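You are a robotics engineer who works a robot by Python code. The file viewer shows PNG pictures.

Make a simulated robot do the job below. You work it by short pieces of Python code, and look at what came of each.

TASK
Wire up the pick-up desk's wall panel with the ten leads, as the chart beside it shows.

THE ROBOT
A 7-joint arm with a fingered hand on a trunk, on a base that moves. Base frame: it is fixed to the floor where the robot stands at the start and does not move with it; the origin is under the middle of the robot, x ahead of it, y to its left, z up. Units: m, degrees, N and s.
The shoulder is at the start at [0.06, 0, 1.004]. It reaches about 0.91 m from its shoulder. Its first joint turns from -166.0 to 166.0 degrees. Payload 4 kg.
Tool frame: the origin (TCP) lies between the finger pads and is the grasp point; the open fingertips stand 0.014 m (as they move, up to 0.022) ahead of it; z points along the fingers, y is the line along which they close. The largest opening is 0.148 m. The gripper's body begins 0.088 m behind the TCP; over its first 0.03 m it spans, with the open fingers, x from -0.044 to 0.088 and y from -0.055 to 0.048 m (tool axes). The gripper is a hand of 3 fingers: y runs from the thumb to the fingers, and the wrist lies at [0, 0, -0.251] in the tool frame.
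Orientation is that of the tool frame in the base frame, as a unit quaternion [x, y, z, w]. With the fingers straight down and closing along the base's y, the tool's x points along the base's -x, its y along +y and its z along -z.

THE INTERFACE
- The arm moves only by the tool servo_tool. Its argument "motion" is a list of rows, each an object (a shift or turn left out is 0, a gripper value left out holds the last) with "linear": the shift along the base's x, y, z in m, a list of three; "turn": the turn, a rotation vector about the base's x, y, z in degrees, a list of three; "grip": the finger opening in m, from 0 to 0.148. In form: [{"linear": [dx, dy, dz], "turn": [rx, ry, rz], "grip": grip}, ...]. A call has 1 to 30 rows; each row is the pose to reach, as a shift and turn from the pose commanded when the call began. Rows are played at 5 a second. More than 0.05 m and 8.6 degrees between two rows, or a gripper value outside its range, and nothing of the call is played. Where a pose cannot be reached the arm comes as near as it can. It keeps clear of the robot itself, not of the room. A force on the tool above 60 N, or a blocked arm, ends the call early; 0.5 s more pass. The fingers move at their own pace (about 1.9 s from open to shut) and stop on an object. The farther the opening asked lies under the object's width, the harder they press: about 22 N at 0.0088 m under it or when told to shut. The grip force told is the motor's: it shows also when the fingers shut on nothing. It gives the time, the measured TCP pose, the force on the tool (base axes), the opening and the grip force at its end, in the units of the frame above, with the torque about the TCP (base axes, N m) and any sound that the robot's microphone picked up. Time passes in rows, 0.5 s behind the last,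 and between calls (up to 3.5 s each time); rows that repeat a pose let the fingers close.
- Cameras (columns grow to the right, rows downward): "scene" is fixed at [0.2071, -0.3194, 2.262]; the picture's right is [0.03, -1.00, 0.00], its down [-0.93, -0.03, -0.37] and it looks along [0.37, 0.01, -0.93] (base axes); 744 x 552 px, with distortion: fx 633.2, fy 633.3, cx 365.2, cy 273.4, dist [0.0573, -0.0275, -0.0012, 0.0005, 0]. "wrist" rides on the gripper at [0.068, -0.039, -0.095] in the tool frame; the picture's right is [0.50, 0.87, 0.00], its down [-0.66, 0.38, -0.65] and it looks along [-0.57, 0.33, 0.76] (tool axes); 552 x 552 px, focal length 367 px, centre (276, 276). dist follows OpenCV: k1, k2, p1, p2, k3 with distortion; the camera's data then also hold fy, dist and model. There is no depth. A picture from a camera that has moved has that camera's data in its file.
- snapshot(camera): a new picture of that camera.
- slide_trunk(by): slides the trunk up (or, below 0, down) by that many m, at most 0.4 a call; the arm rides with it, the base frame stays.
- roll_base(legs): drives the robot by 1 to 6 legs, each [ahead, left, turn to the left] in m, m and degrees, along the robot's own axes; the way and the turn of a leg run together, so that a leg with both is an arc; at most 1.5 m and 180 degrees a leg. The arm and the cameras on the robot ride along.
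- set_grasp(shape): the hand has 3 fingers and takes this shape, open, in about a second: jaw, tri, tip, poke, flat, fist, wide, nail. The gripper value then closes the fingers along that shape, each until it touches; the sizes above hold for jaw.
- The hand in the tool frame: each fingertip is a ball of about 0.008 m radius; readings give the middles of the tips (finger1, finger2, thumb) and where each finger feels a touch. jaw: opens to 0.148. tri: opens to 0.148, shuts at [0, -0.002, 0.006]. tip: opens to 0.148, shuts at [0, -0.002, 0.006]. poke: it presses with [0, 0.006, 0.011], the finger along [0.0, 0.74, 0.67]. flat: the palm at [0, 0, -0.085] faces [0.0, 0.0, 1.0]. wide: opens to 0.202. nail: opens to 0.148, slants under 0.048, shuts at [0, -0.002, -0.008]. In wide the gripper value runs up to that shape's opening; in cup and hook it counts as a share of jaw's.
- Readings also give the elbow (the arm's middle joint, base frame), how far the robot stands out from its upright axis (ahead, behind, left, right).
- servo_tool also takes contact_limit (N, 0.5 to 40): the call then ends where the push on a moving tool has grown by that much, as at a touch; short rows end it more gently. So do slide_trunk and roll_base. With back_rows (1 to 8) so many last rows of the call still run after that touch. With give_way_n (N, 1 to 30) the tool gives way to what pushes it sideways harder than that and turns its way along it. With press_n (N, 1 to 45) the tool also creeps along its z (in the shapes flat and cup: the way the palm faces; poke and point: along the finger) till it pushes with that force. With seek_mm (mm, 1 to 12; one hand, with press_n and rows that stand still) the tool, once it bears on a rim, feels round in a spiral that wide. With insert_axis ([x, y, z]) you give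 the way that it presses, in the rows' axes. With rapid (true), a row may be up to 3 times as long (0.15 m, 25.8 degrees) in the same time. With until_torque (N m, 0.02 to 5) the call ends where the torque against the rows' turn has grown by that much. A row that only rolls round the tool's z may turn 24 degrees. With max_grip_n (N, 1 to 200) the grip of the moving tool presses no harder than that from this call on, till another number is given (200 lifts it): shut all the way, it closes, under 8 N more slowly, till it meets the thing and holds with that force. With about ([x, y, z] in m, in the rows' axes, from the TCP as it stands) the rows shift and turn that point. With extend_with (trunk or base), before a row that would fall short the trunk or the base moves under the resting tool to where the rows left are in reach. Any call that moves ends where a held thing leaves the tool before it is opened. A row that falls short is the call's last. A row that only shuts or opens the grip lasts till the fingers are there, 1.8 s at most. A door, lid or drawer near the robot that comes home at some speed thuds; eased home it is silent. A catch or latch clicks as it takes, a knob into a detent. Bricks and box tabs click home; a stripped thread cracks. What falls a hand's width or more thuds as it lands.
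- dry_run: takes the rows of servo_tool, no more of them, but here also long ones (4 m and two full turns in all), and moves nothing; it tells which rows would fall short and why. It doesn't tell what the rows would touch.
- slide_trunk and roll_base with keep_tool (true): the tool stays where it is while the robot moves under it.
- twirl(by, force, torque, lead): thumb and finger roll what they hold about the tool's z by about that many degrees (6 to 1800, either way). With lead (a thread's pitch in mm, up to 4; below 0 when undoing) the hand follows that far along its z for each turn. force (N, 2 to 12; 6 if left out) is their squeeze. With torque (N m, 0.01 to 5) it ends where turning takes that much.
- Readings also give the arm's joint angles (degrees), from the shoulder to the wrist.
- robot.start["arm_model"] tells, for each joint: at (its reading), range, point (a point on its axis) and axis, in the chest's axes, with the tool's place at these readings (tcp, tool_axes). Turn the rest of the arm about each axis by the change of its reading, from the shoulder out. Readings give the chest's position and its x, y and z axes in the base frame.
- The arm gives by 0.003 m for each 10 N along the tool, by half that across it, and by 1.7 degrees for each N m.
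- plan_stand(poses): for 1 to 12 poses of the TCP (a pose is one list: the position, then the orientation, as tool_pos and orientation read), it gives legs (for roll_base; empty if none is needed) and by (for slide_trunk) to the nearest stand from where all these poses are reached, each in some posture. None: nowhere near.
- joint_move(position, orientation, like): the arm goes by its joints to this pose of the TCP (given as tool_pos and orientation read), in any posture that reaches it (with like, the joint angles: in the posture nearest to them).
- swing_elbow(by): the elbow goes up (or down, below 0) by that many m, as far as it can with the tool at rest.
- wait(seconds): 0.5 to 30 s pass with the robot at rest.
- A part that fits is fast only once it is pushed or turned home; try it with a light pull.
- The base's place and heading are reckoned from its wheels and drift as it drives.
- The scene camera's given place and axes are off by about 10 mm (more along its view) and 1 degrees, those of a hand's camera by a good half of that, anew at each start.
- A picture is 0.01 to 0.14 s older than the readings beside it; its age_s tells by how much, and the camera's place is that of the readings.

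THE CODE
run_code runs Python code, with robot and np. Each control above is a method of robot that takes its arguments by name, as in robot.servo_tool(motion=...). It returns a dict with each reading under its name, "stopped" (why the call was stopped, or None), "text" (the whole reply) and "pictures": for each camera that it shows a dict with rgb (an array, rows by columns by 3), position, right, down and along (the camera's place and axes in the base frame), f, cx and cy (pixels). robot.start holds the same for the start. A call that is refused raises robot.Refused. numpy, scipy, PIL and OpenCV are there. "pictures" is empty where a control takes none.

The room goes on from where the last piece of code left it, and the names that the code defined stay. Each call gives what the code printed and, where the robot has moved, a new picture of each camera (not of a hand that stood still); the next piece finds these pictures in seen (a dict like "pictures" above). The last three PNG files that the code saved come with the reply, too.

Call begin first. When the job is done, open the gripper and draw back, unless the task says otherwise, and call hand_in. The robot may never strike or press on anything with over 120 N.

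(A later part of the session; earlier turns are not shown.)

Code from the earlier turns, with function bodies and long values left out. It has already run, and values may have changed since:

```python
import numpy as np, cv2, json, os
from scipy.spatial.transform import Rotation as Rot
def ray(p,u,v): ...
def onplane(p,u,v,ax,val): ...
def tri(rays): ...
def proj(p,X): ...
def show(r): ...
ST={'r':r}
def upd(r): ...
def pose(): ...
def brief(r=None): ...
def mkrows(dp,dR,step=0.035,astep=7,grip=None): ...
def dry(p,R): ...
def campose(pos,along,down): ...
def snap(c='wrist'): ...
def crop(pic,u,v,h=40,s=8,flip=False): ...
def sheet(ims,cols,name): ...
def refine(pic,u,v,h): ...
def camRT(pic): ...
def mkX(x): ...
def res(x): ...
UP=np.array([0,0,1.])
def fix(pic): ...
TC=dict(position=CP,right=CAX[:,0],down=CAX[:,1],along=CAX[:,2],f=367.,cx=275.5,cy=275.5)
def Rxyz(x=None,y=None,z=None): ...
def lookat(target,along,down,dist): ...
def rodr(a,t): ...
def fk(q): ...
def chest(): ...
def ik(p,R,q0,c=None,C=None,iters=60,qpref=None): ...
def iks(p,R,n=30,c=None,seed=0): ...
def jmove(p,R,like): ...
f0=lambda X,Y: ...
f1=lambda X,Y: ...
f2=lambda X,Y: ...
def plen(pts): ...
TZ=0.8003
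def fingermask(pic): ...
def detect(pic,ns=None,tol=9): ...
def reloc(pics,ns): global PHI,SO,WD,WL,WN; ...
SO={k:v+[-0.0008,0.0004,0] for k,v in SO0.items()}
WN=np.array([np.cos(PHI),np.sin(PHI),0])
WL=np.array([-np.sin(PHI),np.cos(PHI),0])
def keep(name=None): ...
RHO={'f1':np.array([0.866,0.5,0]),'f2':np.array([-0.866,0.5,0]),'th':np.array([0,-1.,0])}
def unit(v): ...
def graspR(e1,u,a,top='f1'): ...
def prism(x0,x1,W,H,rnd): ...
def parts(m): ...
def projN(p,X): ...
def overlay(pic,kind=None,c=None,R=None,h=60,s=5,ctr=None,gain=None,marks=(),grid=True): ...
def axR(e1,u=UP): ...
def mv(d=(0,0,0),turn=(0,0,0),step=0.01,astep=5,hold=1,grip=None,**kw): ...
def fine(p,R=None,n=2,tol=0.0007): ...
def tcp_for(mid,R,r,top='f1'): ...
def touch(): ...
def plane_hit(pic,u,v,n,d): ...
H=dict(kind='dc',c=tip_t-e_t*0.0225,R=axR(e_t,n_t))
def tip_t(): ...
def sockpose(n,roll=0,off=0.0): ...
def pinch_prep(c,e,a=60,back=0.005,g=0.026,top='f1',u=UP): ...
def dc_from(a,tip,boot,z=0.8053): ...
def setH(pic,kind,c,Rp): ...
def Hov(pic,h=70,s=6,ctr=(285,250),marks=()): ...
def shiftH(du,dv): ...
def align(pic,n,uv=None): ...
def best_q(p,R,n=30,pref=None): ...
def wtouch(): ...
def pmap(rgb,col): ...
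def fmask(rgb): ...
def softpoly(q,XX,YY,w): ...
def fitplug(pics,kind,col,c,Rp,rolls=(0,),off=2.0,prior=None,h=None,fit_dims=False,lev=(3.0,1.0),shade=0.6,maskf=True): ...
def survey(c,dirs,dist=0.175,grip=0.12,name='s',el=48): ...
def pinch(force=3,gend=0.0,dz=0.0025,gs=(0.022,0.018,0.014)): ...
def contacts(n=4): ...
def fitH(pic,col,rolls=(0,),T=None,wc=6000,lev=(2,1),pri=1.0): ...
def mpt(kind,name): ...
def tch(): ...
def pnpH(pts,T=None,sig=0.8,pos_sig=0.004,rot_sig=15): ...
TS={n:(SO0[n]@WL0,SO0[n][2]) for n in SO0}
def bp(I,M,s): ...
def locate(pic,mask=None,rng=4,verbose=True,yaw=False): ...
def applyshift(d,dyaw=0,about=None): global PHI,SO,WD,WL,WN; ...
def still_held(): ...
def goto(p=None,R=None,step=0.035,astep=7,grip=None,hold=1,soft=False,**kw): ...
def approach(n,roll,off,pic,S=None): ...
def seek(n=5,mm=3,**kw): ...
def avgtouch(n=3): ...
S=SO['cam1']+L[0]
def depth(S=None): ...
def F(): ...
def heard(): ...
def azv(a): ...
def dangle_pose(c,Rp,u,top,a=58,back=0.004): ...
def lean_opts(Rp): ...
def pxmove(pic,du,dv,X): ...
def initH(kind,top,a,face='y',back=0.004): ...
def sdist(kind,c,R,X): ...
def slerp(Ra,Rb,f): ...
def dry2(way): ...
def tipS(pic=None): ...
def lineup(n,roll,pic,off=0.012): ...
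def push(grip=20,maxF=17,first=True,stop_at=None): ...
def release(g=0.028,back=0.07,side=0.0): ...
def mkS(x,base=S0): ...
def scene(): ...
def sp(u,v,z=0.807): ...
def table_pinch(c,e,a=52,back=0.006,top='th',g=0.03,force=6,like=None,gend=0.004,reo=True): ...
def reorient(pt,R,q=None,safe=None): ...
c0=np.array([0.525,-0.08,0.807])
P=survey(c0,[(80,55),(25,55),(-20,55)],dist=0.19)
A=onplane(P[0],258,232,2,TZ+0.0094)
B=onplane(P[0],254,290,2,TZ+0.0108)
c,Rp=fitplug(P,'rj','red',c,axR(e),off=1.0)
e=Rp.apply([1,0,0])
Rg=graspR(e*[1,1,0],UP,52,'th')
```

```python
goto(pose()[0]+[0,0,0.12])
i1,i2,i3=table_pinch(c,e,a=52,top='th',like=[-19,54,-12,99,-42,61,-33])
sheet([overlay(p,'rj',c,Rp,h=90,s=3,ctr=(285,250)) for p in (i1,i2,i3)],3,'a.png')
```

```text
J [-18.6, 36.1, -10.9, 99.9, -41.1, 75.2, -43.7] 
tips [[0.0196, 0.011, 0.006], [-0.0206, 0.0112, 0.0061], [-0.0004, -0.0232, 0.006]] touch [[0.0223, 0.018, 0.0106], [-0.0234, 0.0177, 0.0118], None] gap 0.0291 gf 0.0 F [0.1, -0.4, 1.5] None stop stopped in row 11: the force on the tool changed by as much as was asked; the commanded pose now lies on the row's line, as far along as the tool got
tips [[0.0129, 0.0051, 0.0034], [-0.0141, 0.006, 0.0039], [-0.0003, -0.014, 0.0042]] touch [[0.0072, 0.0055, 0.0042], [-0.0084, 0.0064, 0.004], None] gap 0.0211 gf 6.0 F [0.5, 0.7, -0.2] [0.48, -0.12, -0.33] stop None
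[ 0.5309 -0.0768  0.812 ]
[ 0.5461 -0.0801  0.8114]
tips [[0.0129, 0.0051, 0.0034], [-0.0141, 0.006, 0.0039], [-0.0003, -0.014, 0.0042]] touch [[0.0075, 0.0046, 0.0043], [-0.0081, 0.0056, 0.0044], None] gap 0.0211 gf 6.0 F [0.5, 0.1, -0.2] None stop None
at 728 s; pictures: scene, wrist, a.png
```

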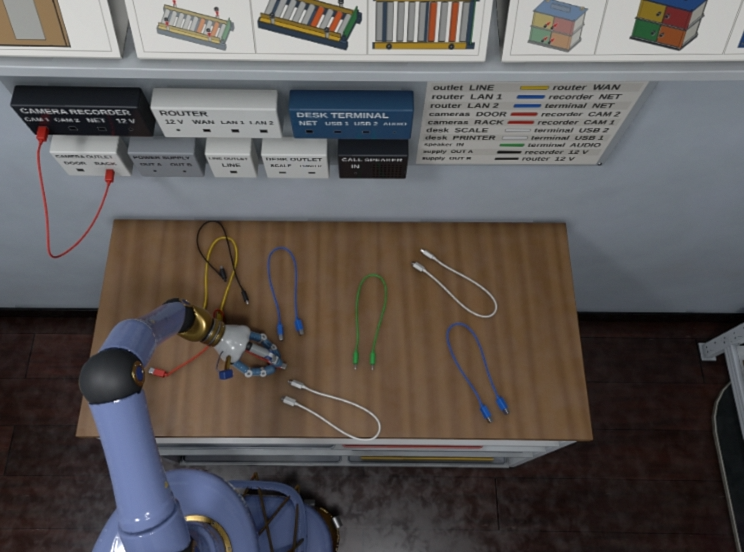

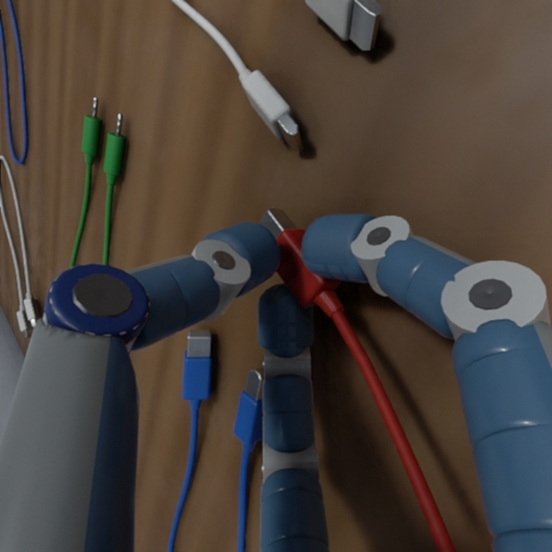

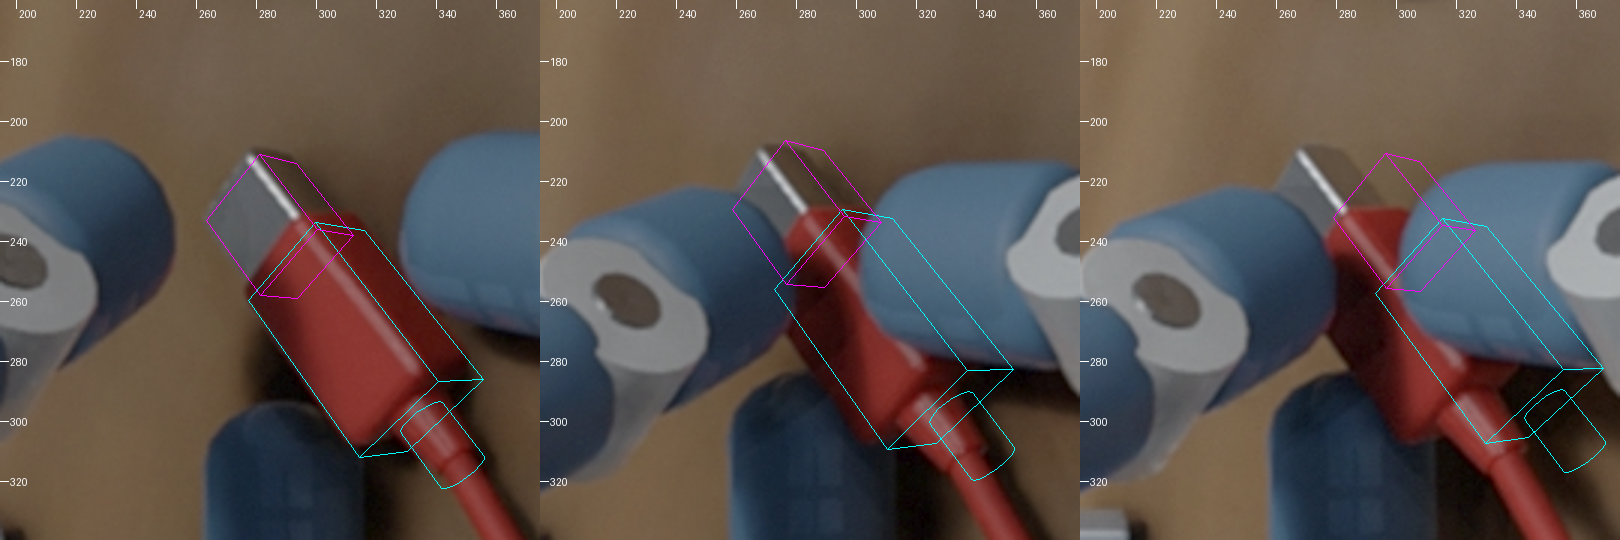

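```python
setH(i1,'rj',c,Rp);H['c']=H['c']+RHO['th']*0.002
mv([0,0,0.05],step=0.01);T=avgtouch();print(T);a=keep()
Hov(a,h=65,s=9,ctr=(300,260)).save('a.png')
```

```text
[array([0.0071, 0.0051, 0.0043]), array([-0.0084,  0.006 ,  0.0044])]
at 733 s; pictures: scene, wrist, a.png
```

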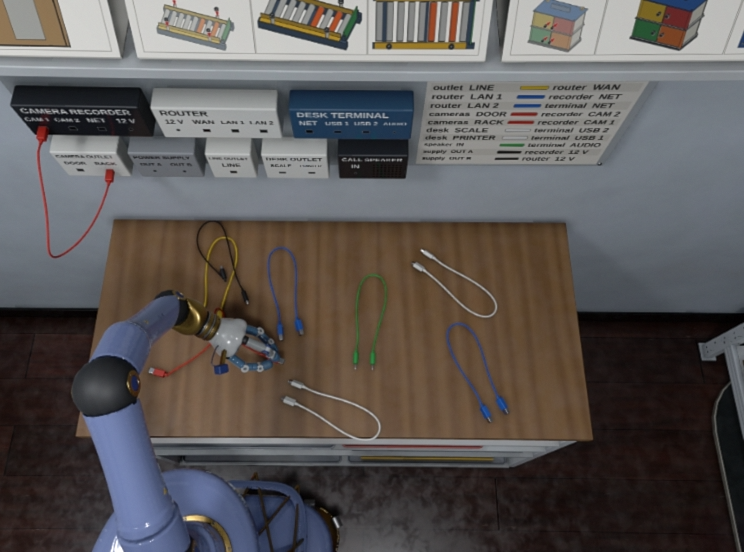

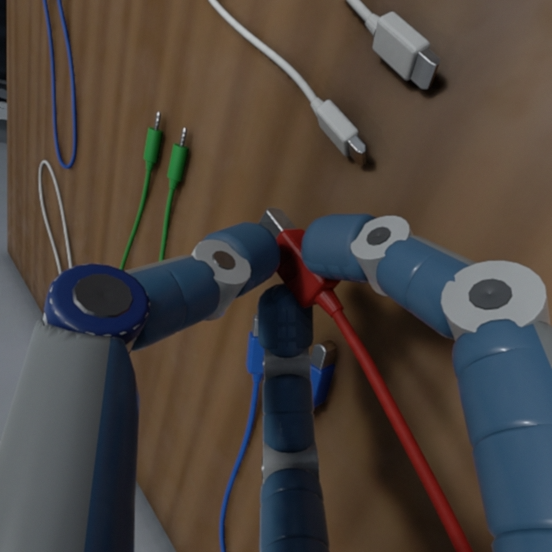

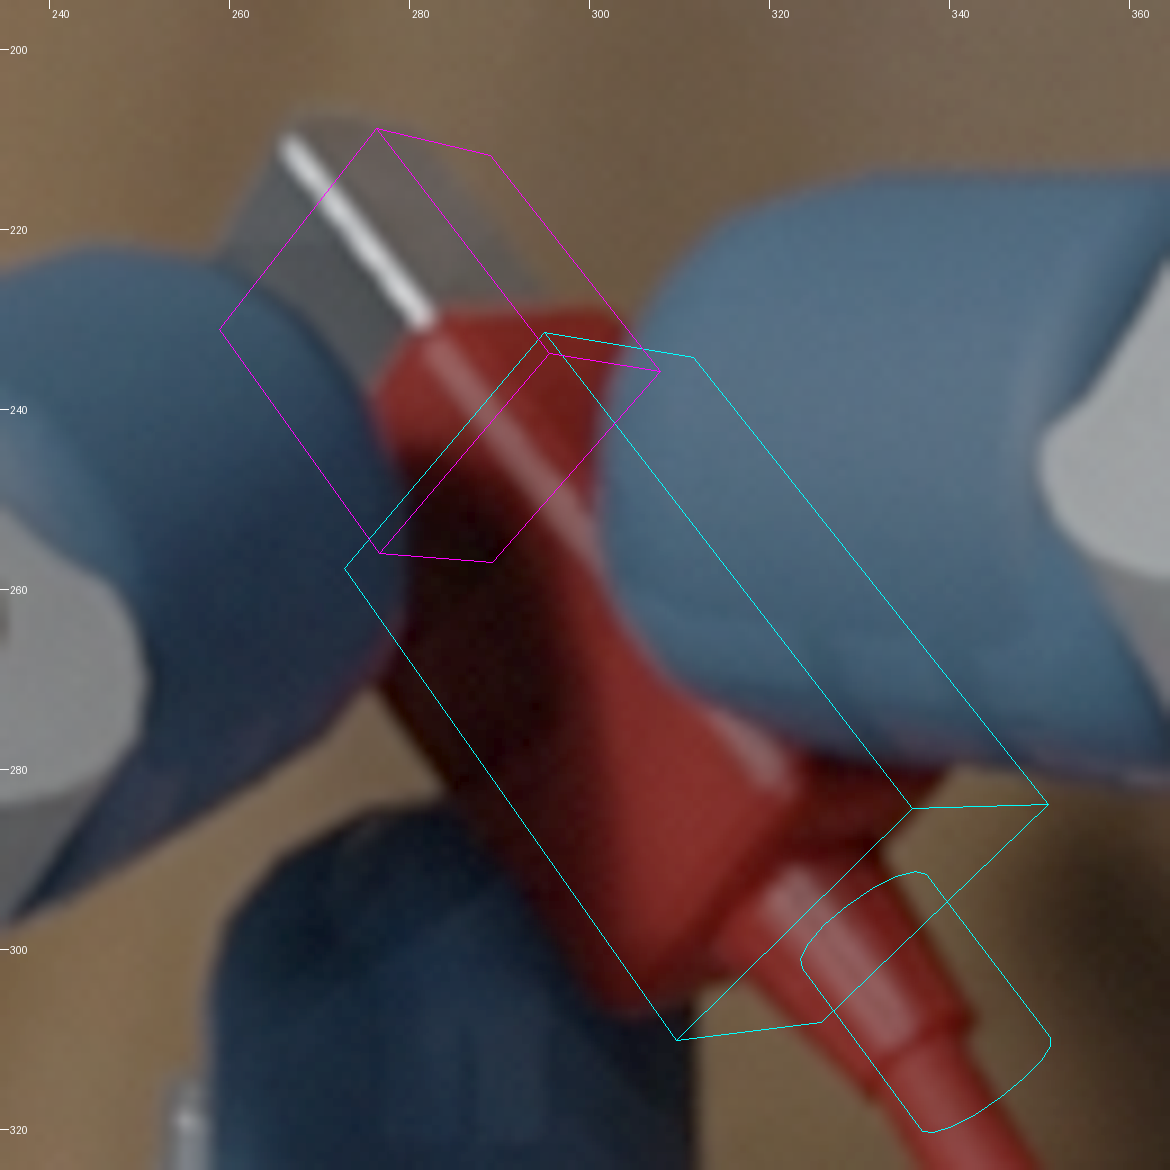

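```python
sN='+' if H['R'].apply([0,1,0])[0]>0 else '-';sF='-' if sN=='+' else '+';print(sN)
pnpH({'f'+sN+'+':(281.7,230),'r'+sN+'+':(324.3,285),'r'+sF+'+':(303,307),'f'+sN+'-':(303.3,229.5),'n'+sN+'+':(265.8,209.8),'boot':(337,311.5)},T)
Hov(a,h=65,s=7,ctr=(300,260)).save('a.png')
for roll in (0,180):
    p,R=sockpose('cam2',roll,0.03);print(roll,p,R.apply([0,0,1]))
    for l in iks(p,R,20)[:4]: print(round(l[0]),l[1].round(0))
```

```text
-
dx [  0.9  -4.1  -1.4 -11.4  -1.9  -0.2] sd [0.3 0.3 0.5 1.9 1.1 0.8] res [ 1.1  0.8 -0.8 -1.7  0.4  0.9 -1.8 -0.9  0.5 -0.5  0.3  1.   0.5 -0. ]
c [-0.0005  0.0052  0.0113] e [ 0.0013 -0.6165  0.7873] y [-0.9983  0.0456  0.0373] contacts [array([-5.5, -7.9,  4. ]), array([-6. ,  7.6,  4.1])]
0 [0.7815 0.2509 1.2914] [ 0.7849  0.0723 -0.6154]
46 [  4.  42.  71.  48. 105. -68.  44.]
43 [ -0.  36.  53.  48. 121. -63.  41.]
34 [   2.   38.   59.   48.  -64.   65. -138.]
34 [   1.   38.   57.   48.  -63.   64. -138.]
180 [0.7814 0.2532 1.2693] [ 0.7882 -0.0022  0.6154]
51 [-67.  67. -72.  90.  52. -56.  21.]
32 [ 16.  67.  73.  90. -19. -83. -60.]
30 [-13.  42.  18.  90.  13. -85. -24.]
29 [-10.  43.  23.  90.  11. -86. -27.]
at 733 s; pictures: a.png
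```

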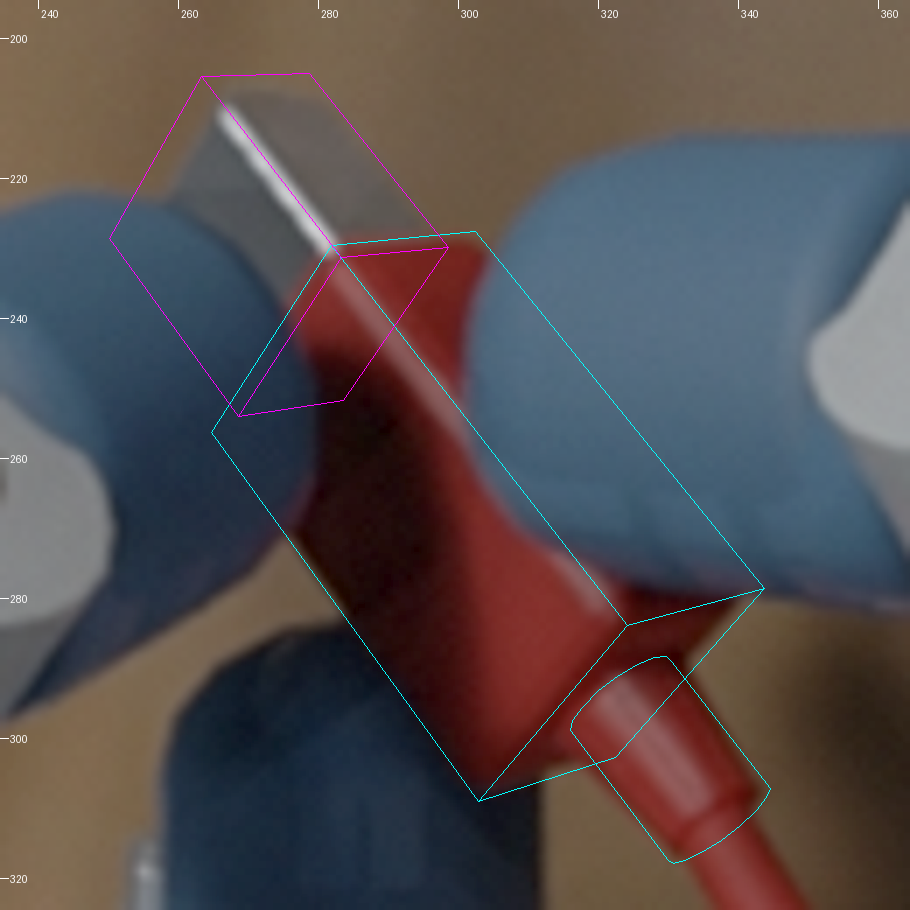

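```python
p0,R0=pose();pS,RS=sockpose('cam2',0,0.03)
way=[(np.array([0.54,0.0,1.05]),R0),(np.array([0.55,0.08,1.25]),slerp(R0,RS,0.4)),(np.array([0.60,0.14,1.33]),RS),(pS+[-0.03,-0.06,0.02],RS),(pS,RS)]
print(dry2(way))
for p,R in way[:3]:
    goto(p,R,step=0.025,astep=6,hold=0)
touch();brief()
```

```text
every row is in reach
tips [[0.0129, 0.0051, 0.0034], [-0.0141, 0.006, 0.0039], [0.0005, -0.0138, 0.0033]] touch [[0.0071, 0.0052, 0.0044], [-0.0083, 0.0061, 0.0047], None] gap 0.0211 gf 5.7 F [-0.5, 0.6, 0.4] None stop None
stop None pos [0.5994, 0.1394, 1.3298] q [0.642, -0.628, 0.283, -0.336] F [-0.5, 0.6, 0.4] gap 0.0211 gf 5.7 J [-33.8, -9.6, -12.6, 92.1, -19.7, 47.7, -153.6]
at 742 s; pictures: scene, wrist
```

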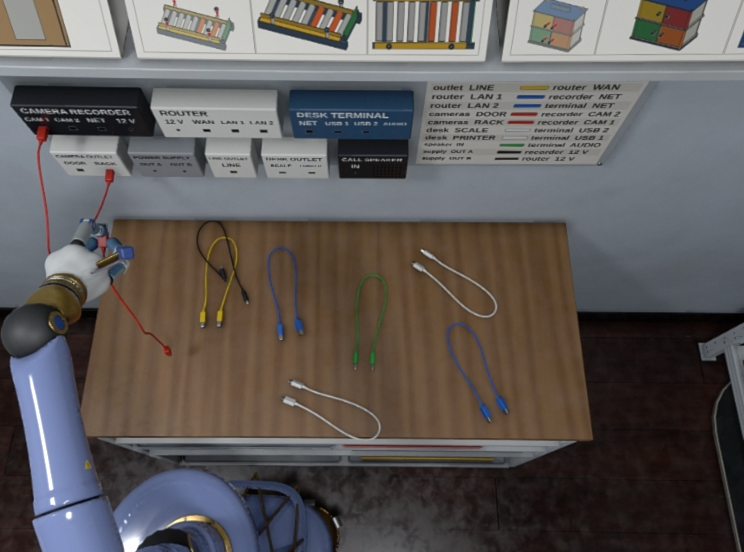

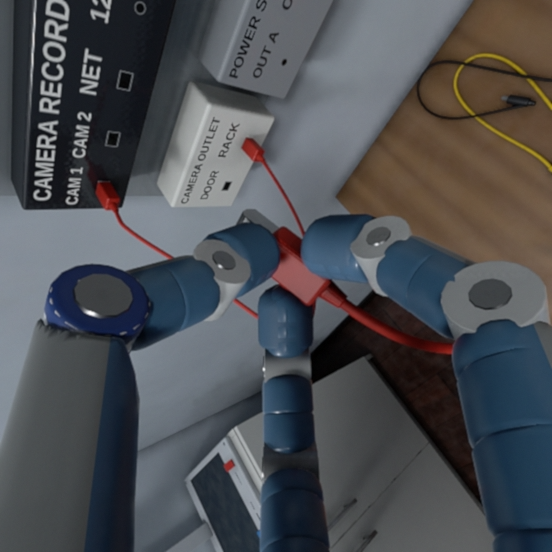

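```python
a=keep();L=locate(a,rng=12,yaw=True)
goto(pS+[-0.05,-0.06,0.02],RS,step=0.02);a=keep();L=locate(a,rng=12,yaw=True)
T=avgtouch();a=keep();print(T)
Hov(a,h=65,s=9,ctr=(300,260)).save('a.png')
```

```text
locate n,t,z [-1.4   7.61 -0.06  0.4 ] ncc 0.93 px 16357
locate n,t,z [-0.89  7.88  0.38  0.62] ncc 0.91 px 21213
[array([0.0072, 0.0045, 0.0041]), array([-0.0079,  0.0059,  0.004 ])]
at 749 s; pictures: scene, wrist, a.png
```

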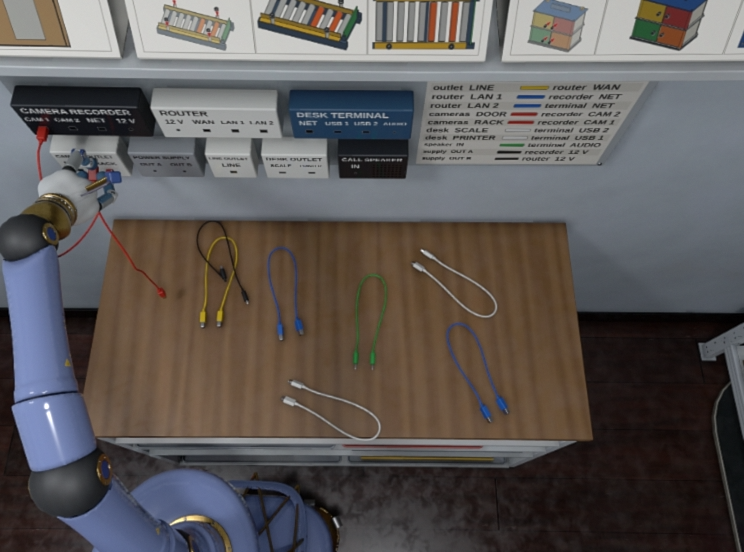

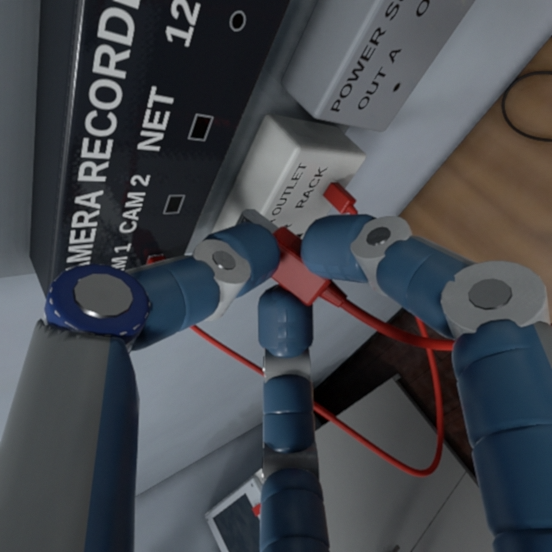

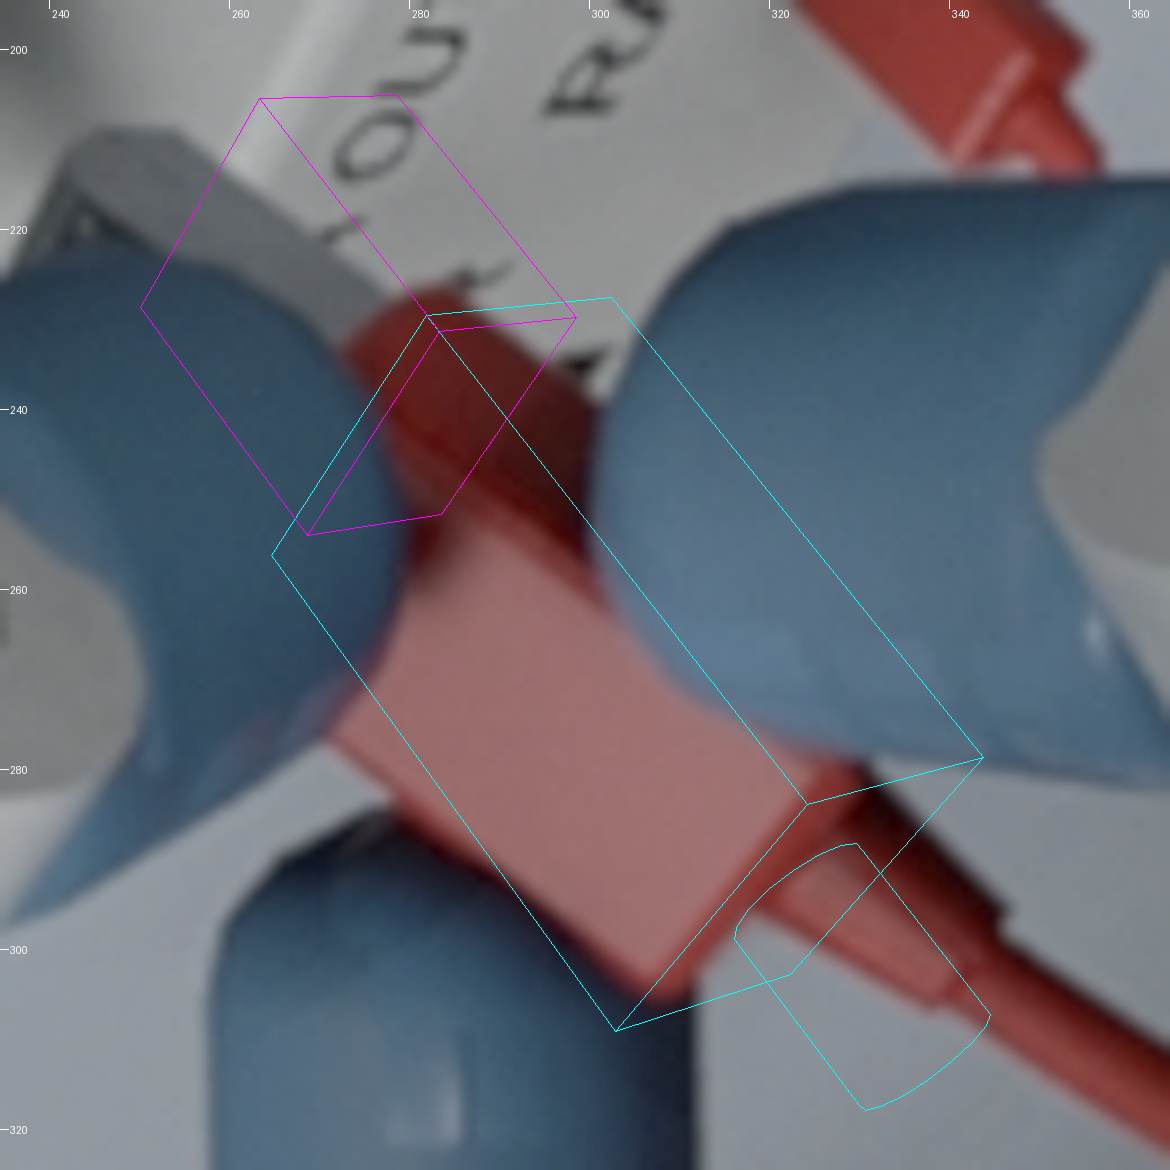

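```python
applyshift(L[0])
H['R']=H['R']*Rot.from_rotvec([0,np.radians(-25),0])
pnpH({'r-+':(327,279.5),'r++':(307.5,305.5),'f--':(284,226),'n-+':(242.5,212),'n--':(253,209),'boot':(342,301)},T,rot_sig=30)
Hov(a,h=65,s=7,ctr=(300,260)).save('a.png')
e=H['R'].apply([1,0,0]);print('angle to tool z',np.degrees(np.arccos(e[2])),tip_t())
touch()
```

```text
dx [ 0.2 -3.5 -1.1  2.5  3.2  1.9] sd [0.3 0.3 0.5 2.  1.3 0.9] res [ 0.5 -0.2 -0.2 -0.5 -2.2 -0.5  0.6  2.6  1.4 -0.5 -0.7  0.4 -0.7  0.4]
c [-0.0004  0.0017  0.0103] e [-0.0549 -0.8625  0.503 ] y [-0.9984  0.0536 -0.017 ] contacts [array([-6. , -7.3,  3.8]), array([-6.3,  7.8,  3.4])]
angle to tool z 59.802148035025006 [-0.0018 -0.0207  0.0233]
tips [[0.0129, 0.0051, 0.0034], [-0.0141, 0.006, 0.0039], [0.0005, -0.0138, 0.0033]] touch [[0.007, 0.0044, 0.0039], [-0.0084, 0.0056, 0.0045], None] gap 0.0211 gf 6.1 F [-0.7, -0.2, -0.7] [-0.05, 0.13, -0.09] stop None
at 749 s; pictures: a.png
```

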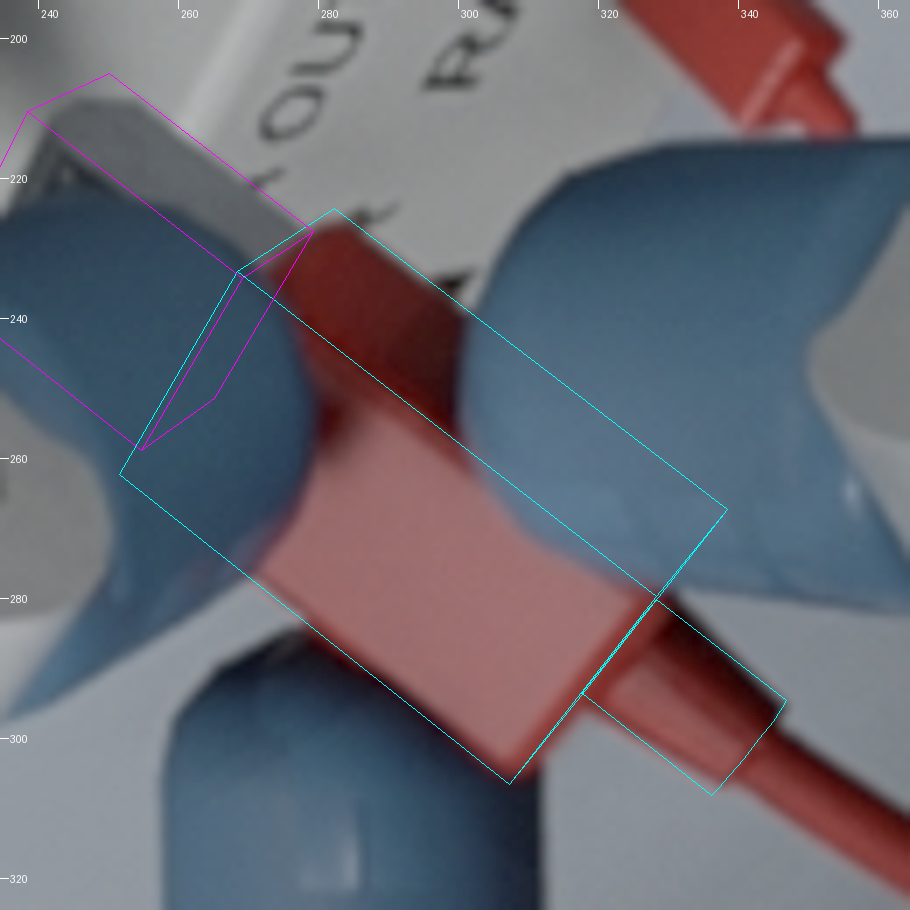

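```python
for nm,uv,x in (('DIP',(223,260),0.008),('PIP',(103,295),0.010)):
    X=onplane(TC,*uv,0,x);print(nm,X,(X-H['c'])@e,(X-H['c'])@H['R'].apply([0,0,1]))
print(TS)
print(sdist('rj',H['c'],H['R'],np.array([0.0005,-0.0138,0.0033])))
```

```text
DIP [ 0.008  -0.0267 -0.0137] 0.012036851321392187 0.034866260022325984
PIP [ 0.01  -0.049 -0.04 ] 0.01790642747579299 0.06878213237219209
{'cam1': (np.float64(0.26485249273524103), np.float64(1.279865679992324)), 'cam2': (np.float64(0.21327146256442417), np.float64(1.279865679992324)), 'rnet': (np.float64(0.16088290656850127), np.float64(1.279865679992324)), 'r12': (np.float64(0.10887187130903597), np.float64(1.279865679992324)), 'ro12': (np.float64(0.02287316008764974), np.float64(1.279865679992324)), 'wan': (np.float64(-0.029110089190751545), np.float64(1.279865679992324)), 'lan1': (np.float64(-0.08116052566897207), np.float64(1.279865679992324)), 'lan2': (np.float64(-0.1330728965537478), np.float64(1.279865679992324)), 'tnet': (np.float64(-0.21714523216579762), np.float64(1.279865679992324)), 'usb1': (np.float64(-0.269190458332358), np.float64(1.279865679992324)), 'usb2': (np.float64(-0.32094944319184693), np.float64(1.279865679992324)), 'audio': (np.float64(-0.37301679297147955), np.float64(1.279865679992324)), 'door': (np.float64(0.25998199484624174), np.float64(1.1347768155069056)), 'rack': (np.float64(0.19988214510925575), np.float64(1.1347768155069056)), 'outa': (np.float64(0.109873057156912), np.float64(1.1347768155069056)), 'outb': (np.float64(0.049865509208454166), np.float64(1.1347768155069056)), 'line': (np.float64(-0.05013145208280891), np.float64(1.1347768155069056)), 'scale': (np.float64(-0.15021737357389317), np.float64(1.1347768155069056)), 'printer': (np.float64(-0.21019292432461847), np.float64(1.1347768155069056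)), 'spk': (np.float64(-0.3001947712949474), np.float64(1.1347768155069056))}
0.007397751237458728
at 749 s; pictures: none, as the robot has not moved
```

```python
def sockpose2(n,roll,off,pitch=0,S=None):
    S=SO[n] if S is None else S
    Rs=Rot.from_rotvec(WN*np.radians(roll))*axR(WN,UP)*Rot.from_rotvec([0,np.radians(-pitch),0])
    R=Rs*H['R'].inv();return S-WN*off-R.apply(tip_t()),R
p,R=sockpose2('cam2',0,0.016,14);print(p,R.apply([0,0,1]),dry(p,R).split('\n')[0])
goto(p-WN*0.02,R,step=0.015,astep=3,hold=0);goto(p,R,step=0.008,contact_limit=3);T=avgtouch();print(T)
a=keep();L=locate(a);S=SO['cam2']+L[0]
Hov(a,h=75,s=8,ctr=(280,240),marks=[S]).save('a.png')
```

```text
[0.7947 0.2603 1.283 ] [ 0.6972  0.014  -0.7168] would fall short: row 1 (row 1: the arm is stretched; short by 0.013 m and 1.0 degrees; the last pose is in reach with the trunk moved by 0.05 m; with extend_with the robot looks for a place from which the rows are in reach)
goto err 0.0172 0.4 [-26.1, 47.6, -10.8, 12.2, -6.8, 78.8, -158.2]
Traceback (most recent call last):
  File "code109", line 6, in <module>
    goto(p-WN*0.02,R,step=0.015,astep=3,hold=0);goto(p,R,step=0.008,contact_limit=3);T=avgtouch();print(T)
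                                                ~~~~^^^^^^^^^^^^^^^^^^^^^^^^^^^^^^^^
  File "code60", line 20, in goto
    if not soft and (e>0.015 or ea>4): raise RuntimeError('fell short')
                                       ^^^^^^^^^^^^^^^^^^^^^^^^^^^^^^^^
RuntimeError: fell short
at 752 s; pictures: scene, wrist
```

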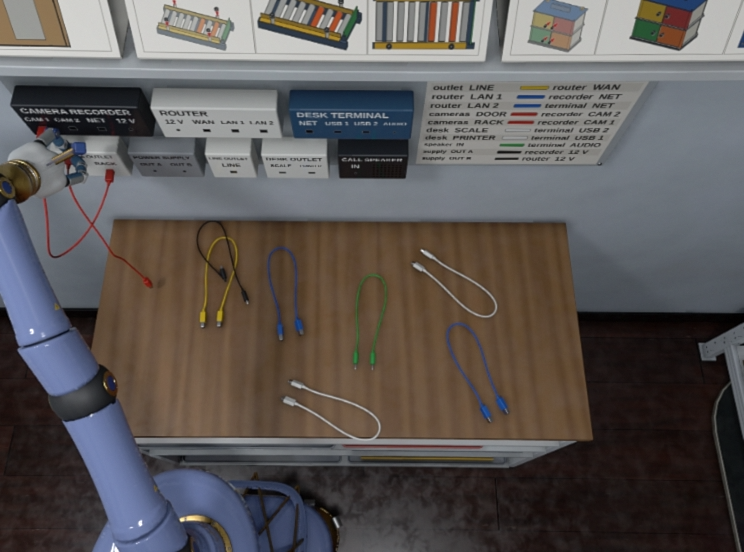

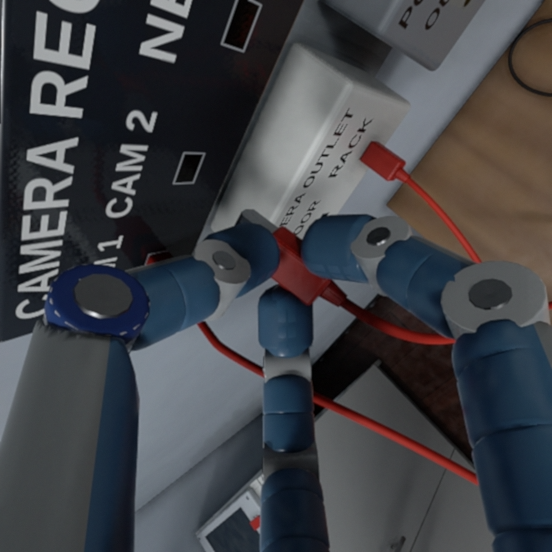

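```python
mv(-WN*0.03,step=0.01)
r=upd(robot.slide_trunk(by=0.08,keep_tool=True));brief()
r=upd(robot.roll_base(legs=[[0,0.15,0]],keep_tool=True));brief();touch();print(r['robot x, y, heading'])
a=keep();L=locate(a,rng=12,yaw=True);applyshift(L[0])
p,R=sockpose2('cam2',0,0.016,14);print(dry(p+WN*0.035,R).split('\n')[0])
```

```text
stop None pos [0.7486, 0.2566, 1.2812] q [-0.649, 0.66, -0.26, 0.274] F [0.4, -0.6, 0.5] gap 0.0211 gf 6.1 J [-36.3, 27.3, -16.4, 64.5, -12.4, 48.6, -149.0]
stop None pos [0.7462, 0.2578, 1.282] q [-0.649, 0.661, -0.26, 0.273] F [-0.5, 0.3, -0.3] gap 0.0211 gf 5.8 J [-18.4, 17.7, -12.0, 78.2, -3.2, 40.6, -168.3]
tips [[0.0129, 0.0051, 0.0034], [-0.0141, 0.006, 0.0039], [0.0005, -0.0138, 0.0033]] touch [[0.0062, 0.0041, 0.0041], [-0.0074, 0.0066, 0.0037], [-0.0006, -0.0103, 0.0105]] gap 0.0211 gf 5.8 F [-0.5, 0.3, -0.3] None stop None
[0.0587, 0.173, 0.7]
locate n,t,z [-2.3   0.16 -0.96  0.7 ] ncc 0.86 px 16478
every row is in reach
at 761 s; pictures: scene, wrist
```

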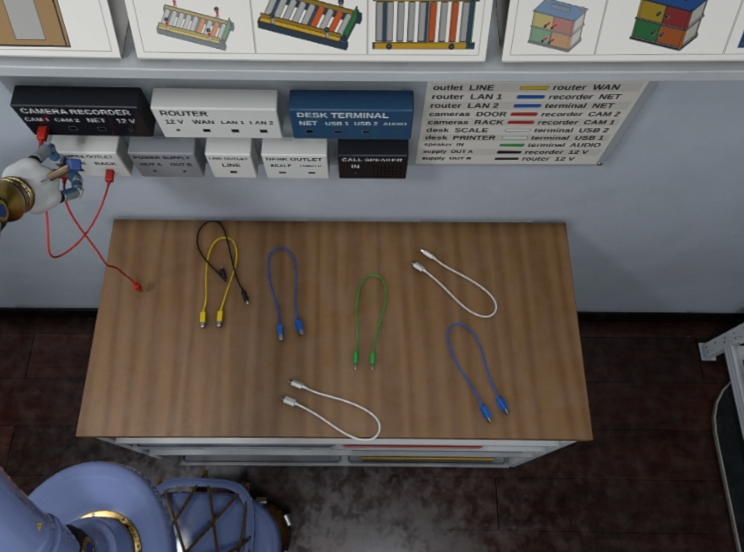

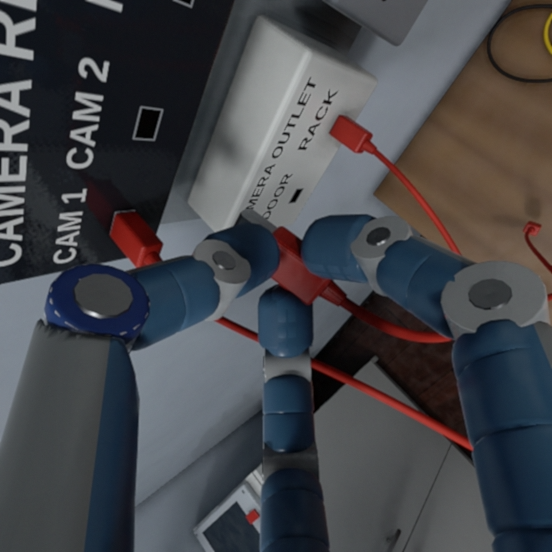

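```python
applyshift(np.zeros(3),np.radians(0.5),SO['cam2'].copy())
p,R=sockpose2('cam2',0,0.016,14)
goto(p,R,step=0.008,contact_limit=3);T=avgtouch();print(T)
a=keep();L=locate(a);S=SO['cam2']+L[0]
Hov(a,h=75,s=8,ctr=(280,240),marks=[S]).save('a.png')
```

```text
[array([0.0067, 0.0053, 0.0041]), array([-0.0083,  0.006 ,  0.0039]), array([-0.0002, -0.0099,  0.0104])]
locate n,t,z [ 0.73 -0.17  0.48] ncc 0.84 px 12162
at 765 s; pictures: scene, wrist, a.png
```

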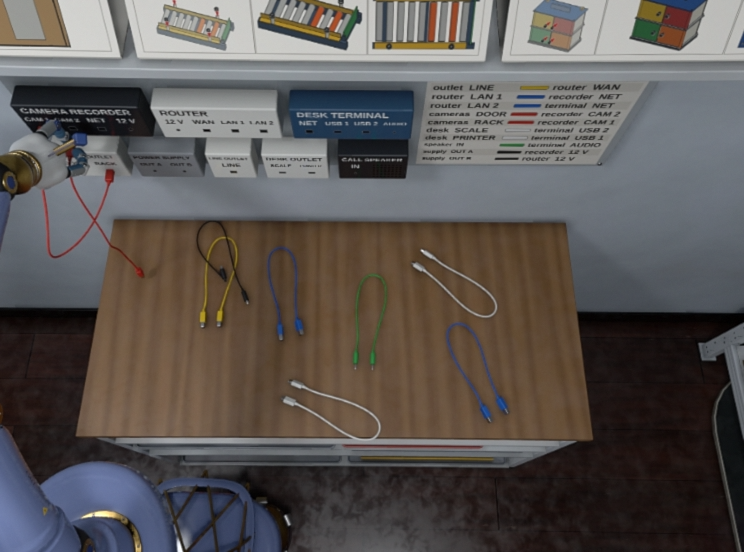

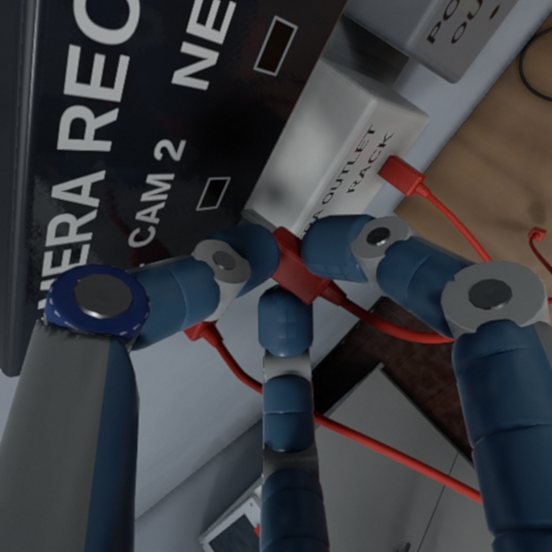

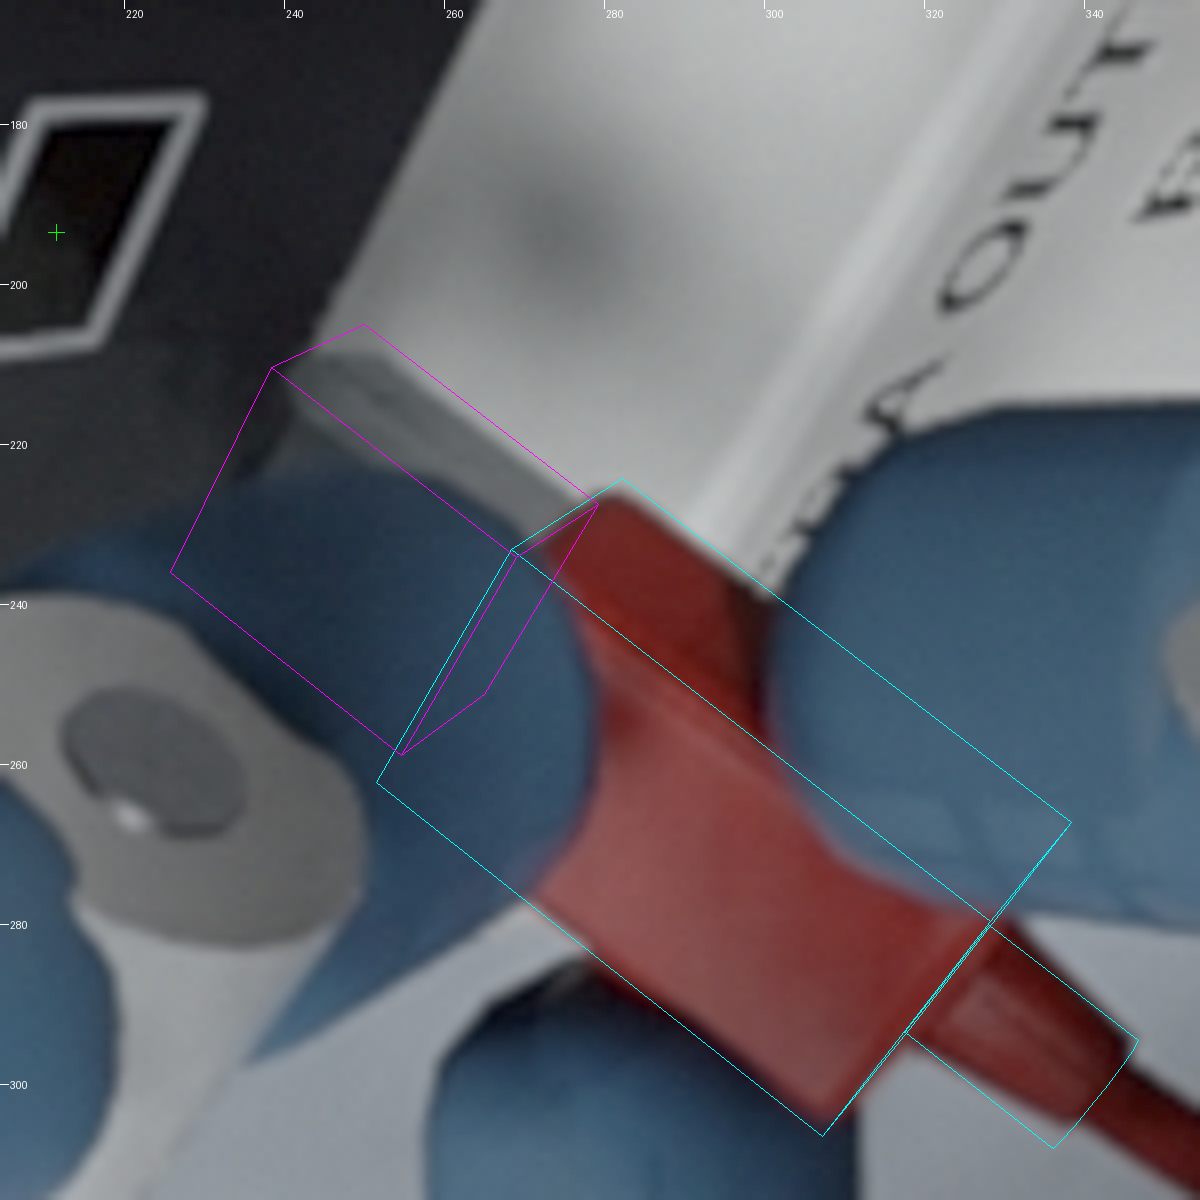

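```python
pnpH({'r-+':(327,280),'r++':(307.3,305.3),'f--':(281.5,225.5),'n-+':(241.5,213),'n--':(251,208.7),'boot':(341.5,298.5)},T,rot_sig=30)
ST['S']=S;d=tipS(a);print(d)
mv((-WL*d[1]-UP*(d[2]+0.3)+WN*(-d[0]-3))/1000,hold=2);print(tipS().round(1))
r=mv(WN*0.008,step=0.001,contact_limit=1.5);b=keep();print(tipS(b).round(1),F(),r['stopped']);touch()
Hov(b,h=75,s=6,ctr=(280,240),marks=[S]).save('a.png')
```

```text
dx [-0.5  0.1  0.8 -1.3 -3.  -0.8] sd [0.3 0.2 0.4 2.  1.4 0.9] res [ 0.4 -0.8  0.1 -1.5 -0.9 -0.4  0.1  2.5  1.4 -0.4 -0.9  1.4 -0.4 -0.1 -0.6]
c [-0.0008  0.0018  0.0111] e [-0.042  -0.8881  0.4577] y [-0.9986  0.0519  0.0092] contacts [array([-6.7, -7.4,  4.4]), array([-6.7,  7.6,  4.7]), array([10. , -1.3,  5.9])]
[-15.498    0.2033   0.4414]
[-2.8  0.7 -0.8]
[ 1.6 -0.2 -0.4] [-1.7  0.3 -0.2] stopped in row 8: the force on the tool changed by as much as was asked; the commanded pose now lies on the row's line, as far along as the tool got
tips [[0.0129, 0.0051, 0.0034], [-0.0141, 0.006, 0.0039], [-0.0002, -0.0132, 0.0031]] touch [[0.0066, 0.006, 0.0036], [-0.0084, 0.0065, 0.0042], [0.0001, -0.0104, 0.0099]] gap 0.0214 gf 5.9 F [-1.7, 0.2, -0.2] None stop stopped in row 8: the force on the tool changed by as much as was asked; the commanded pose now lies on the row's line, as far along as the tool got
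at 769 s; pictures: scene, wrist, a.png
```

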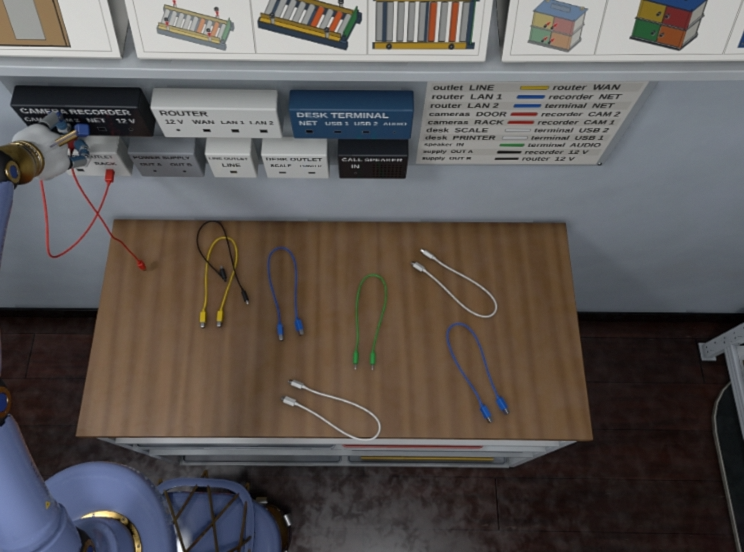

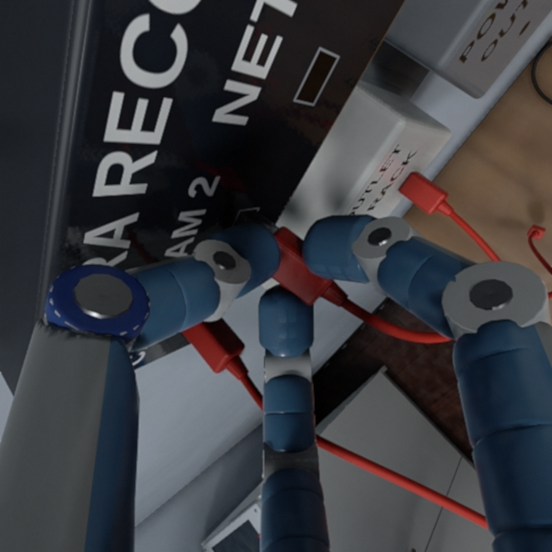

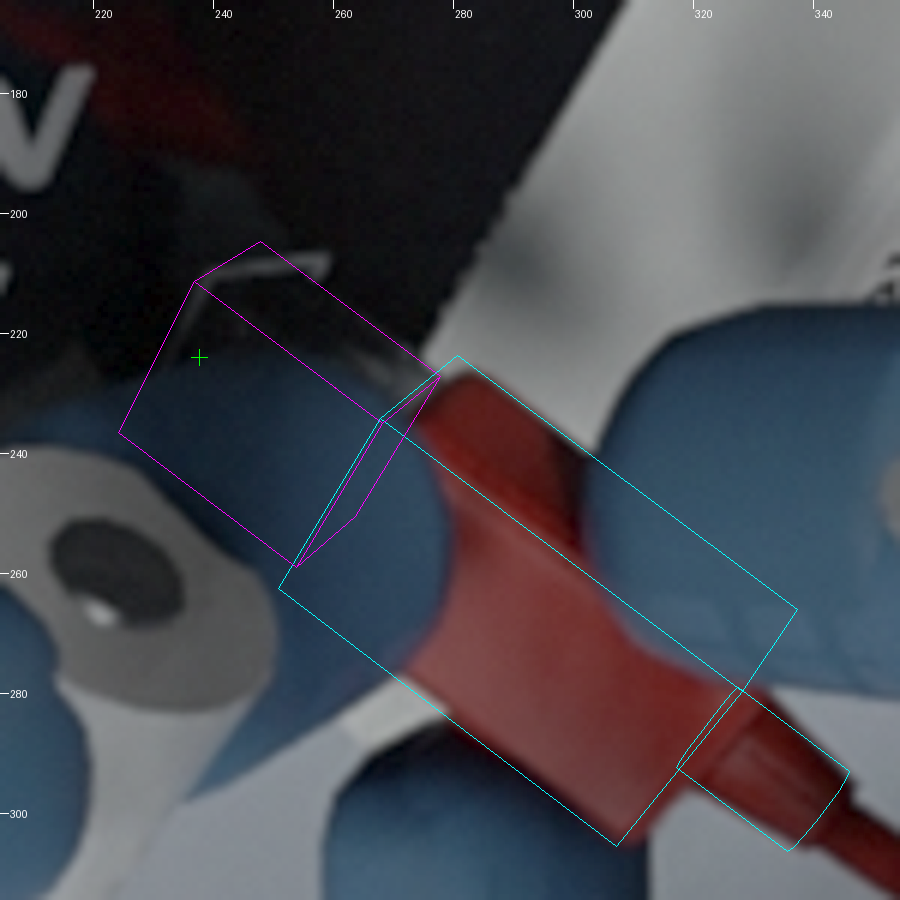

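```python
ims=[];pz=keep()['tp']
for k in range(4):
    f=F();fw=np.clip((f[0]+2.3)*0.0006,-0.0005,0.001)
    r=mv(UP*0.0024+WN*fw,hold=2);b=keep();print(k,((b['tp']-pz)*1000).round(1),F(),[np.round(t*1000,1) for t in tch()]);ims.append(Hov(b,h=75,s=3,ctr=(280,240),marks=[S]))
    if len(tch())<2: break
sheet(ims,4,'a.png')
```

```text
0 [0.1 0.7 1.1] [-0.1 -0.2 -0.7] [array([6., 5., 4.]), array([-8.1,  5.7,  3. ]), array([ 0. , -9.8, 10.6])]
1 [ 1.  -0.4  3.3] [-1.6 -0.3 -0.6] [array([6.6, 6.5, 4.3]), array([-7.8,  6.2,  3.5])]
2 [2.4 0.5 5.8] [-1.4  0.  -0.5] [array([7.1, 6.5, 3.9]), array([-7.3,  6.9,  4.3])]
3 [2.  0.6 7.6] [-1.7 -0.2 -0.1] [array([7.1, 6.3, 3.7]), array([-7.8,  7.3,  3.5])]
at 775 s; pictures: scene, wrist, a.png
```

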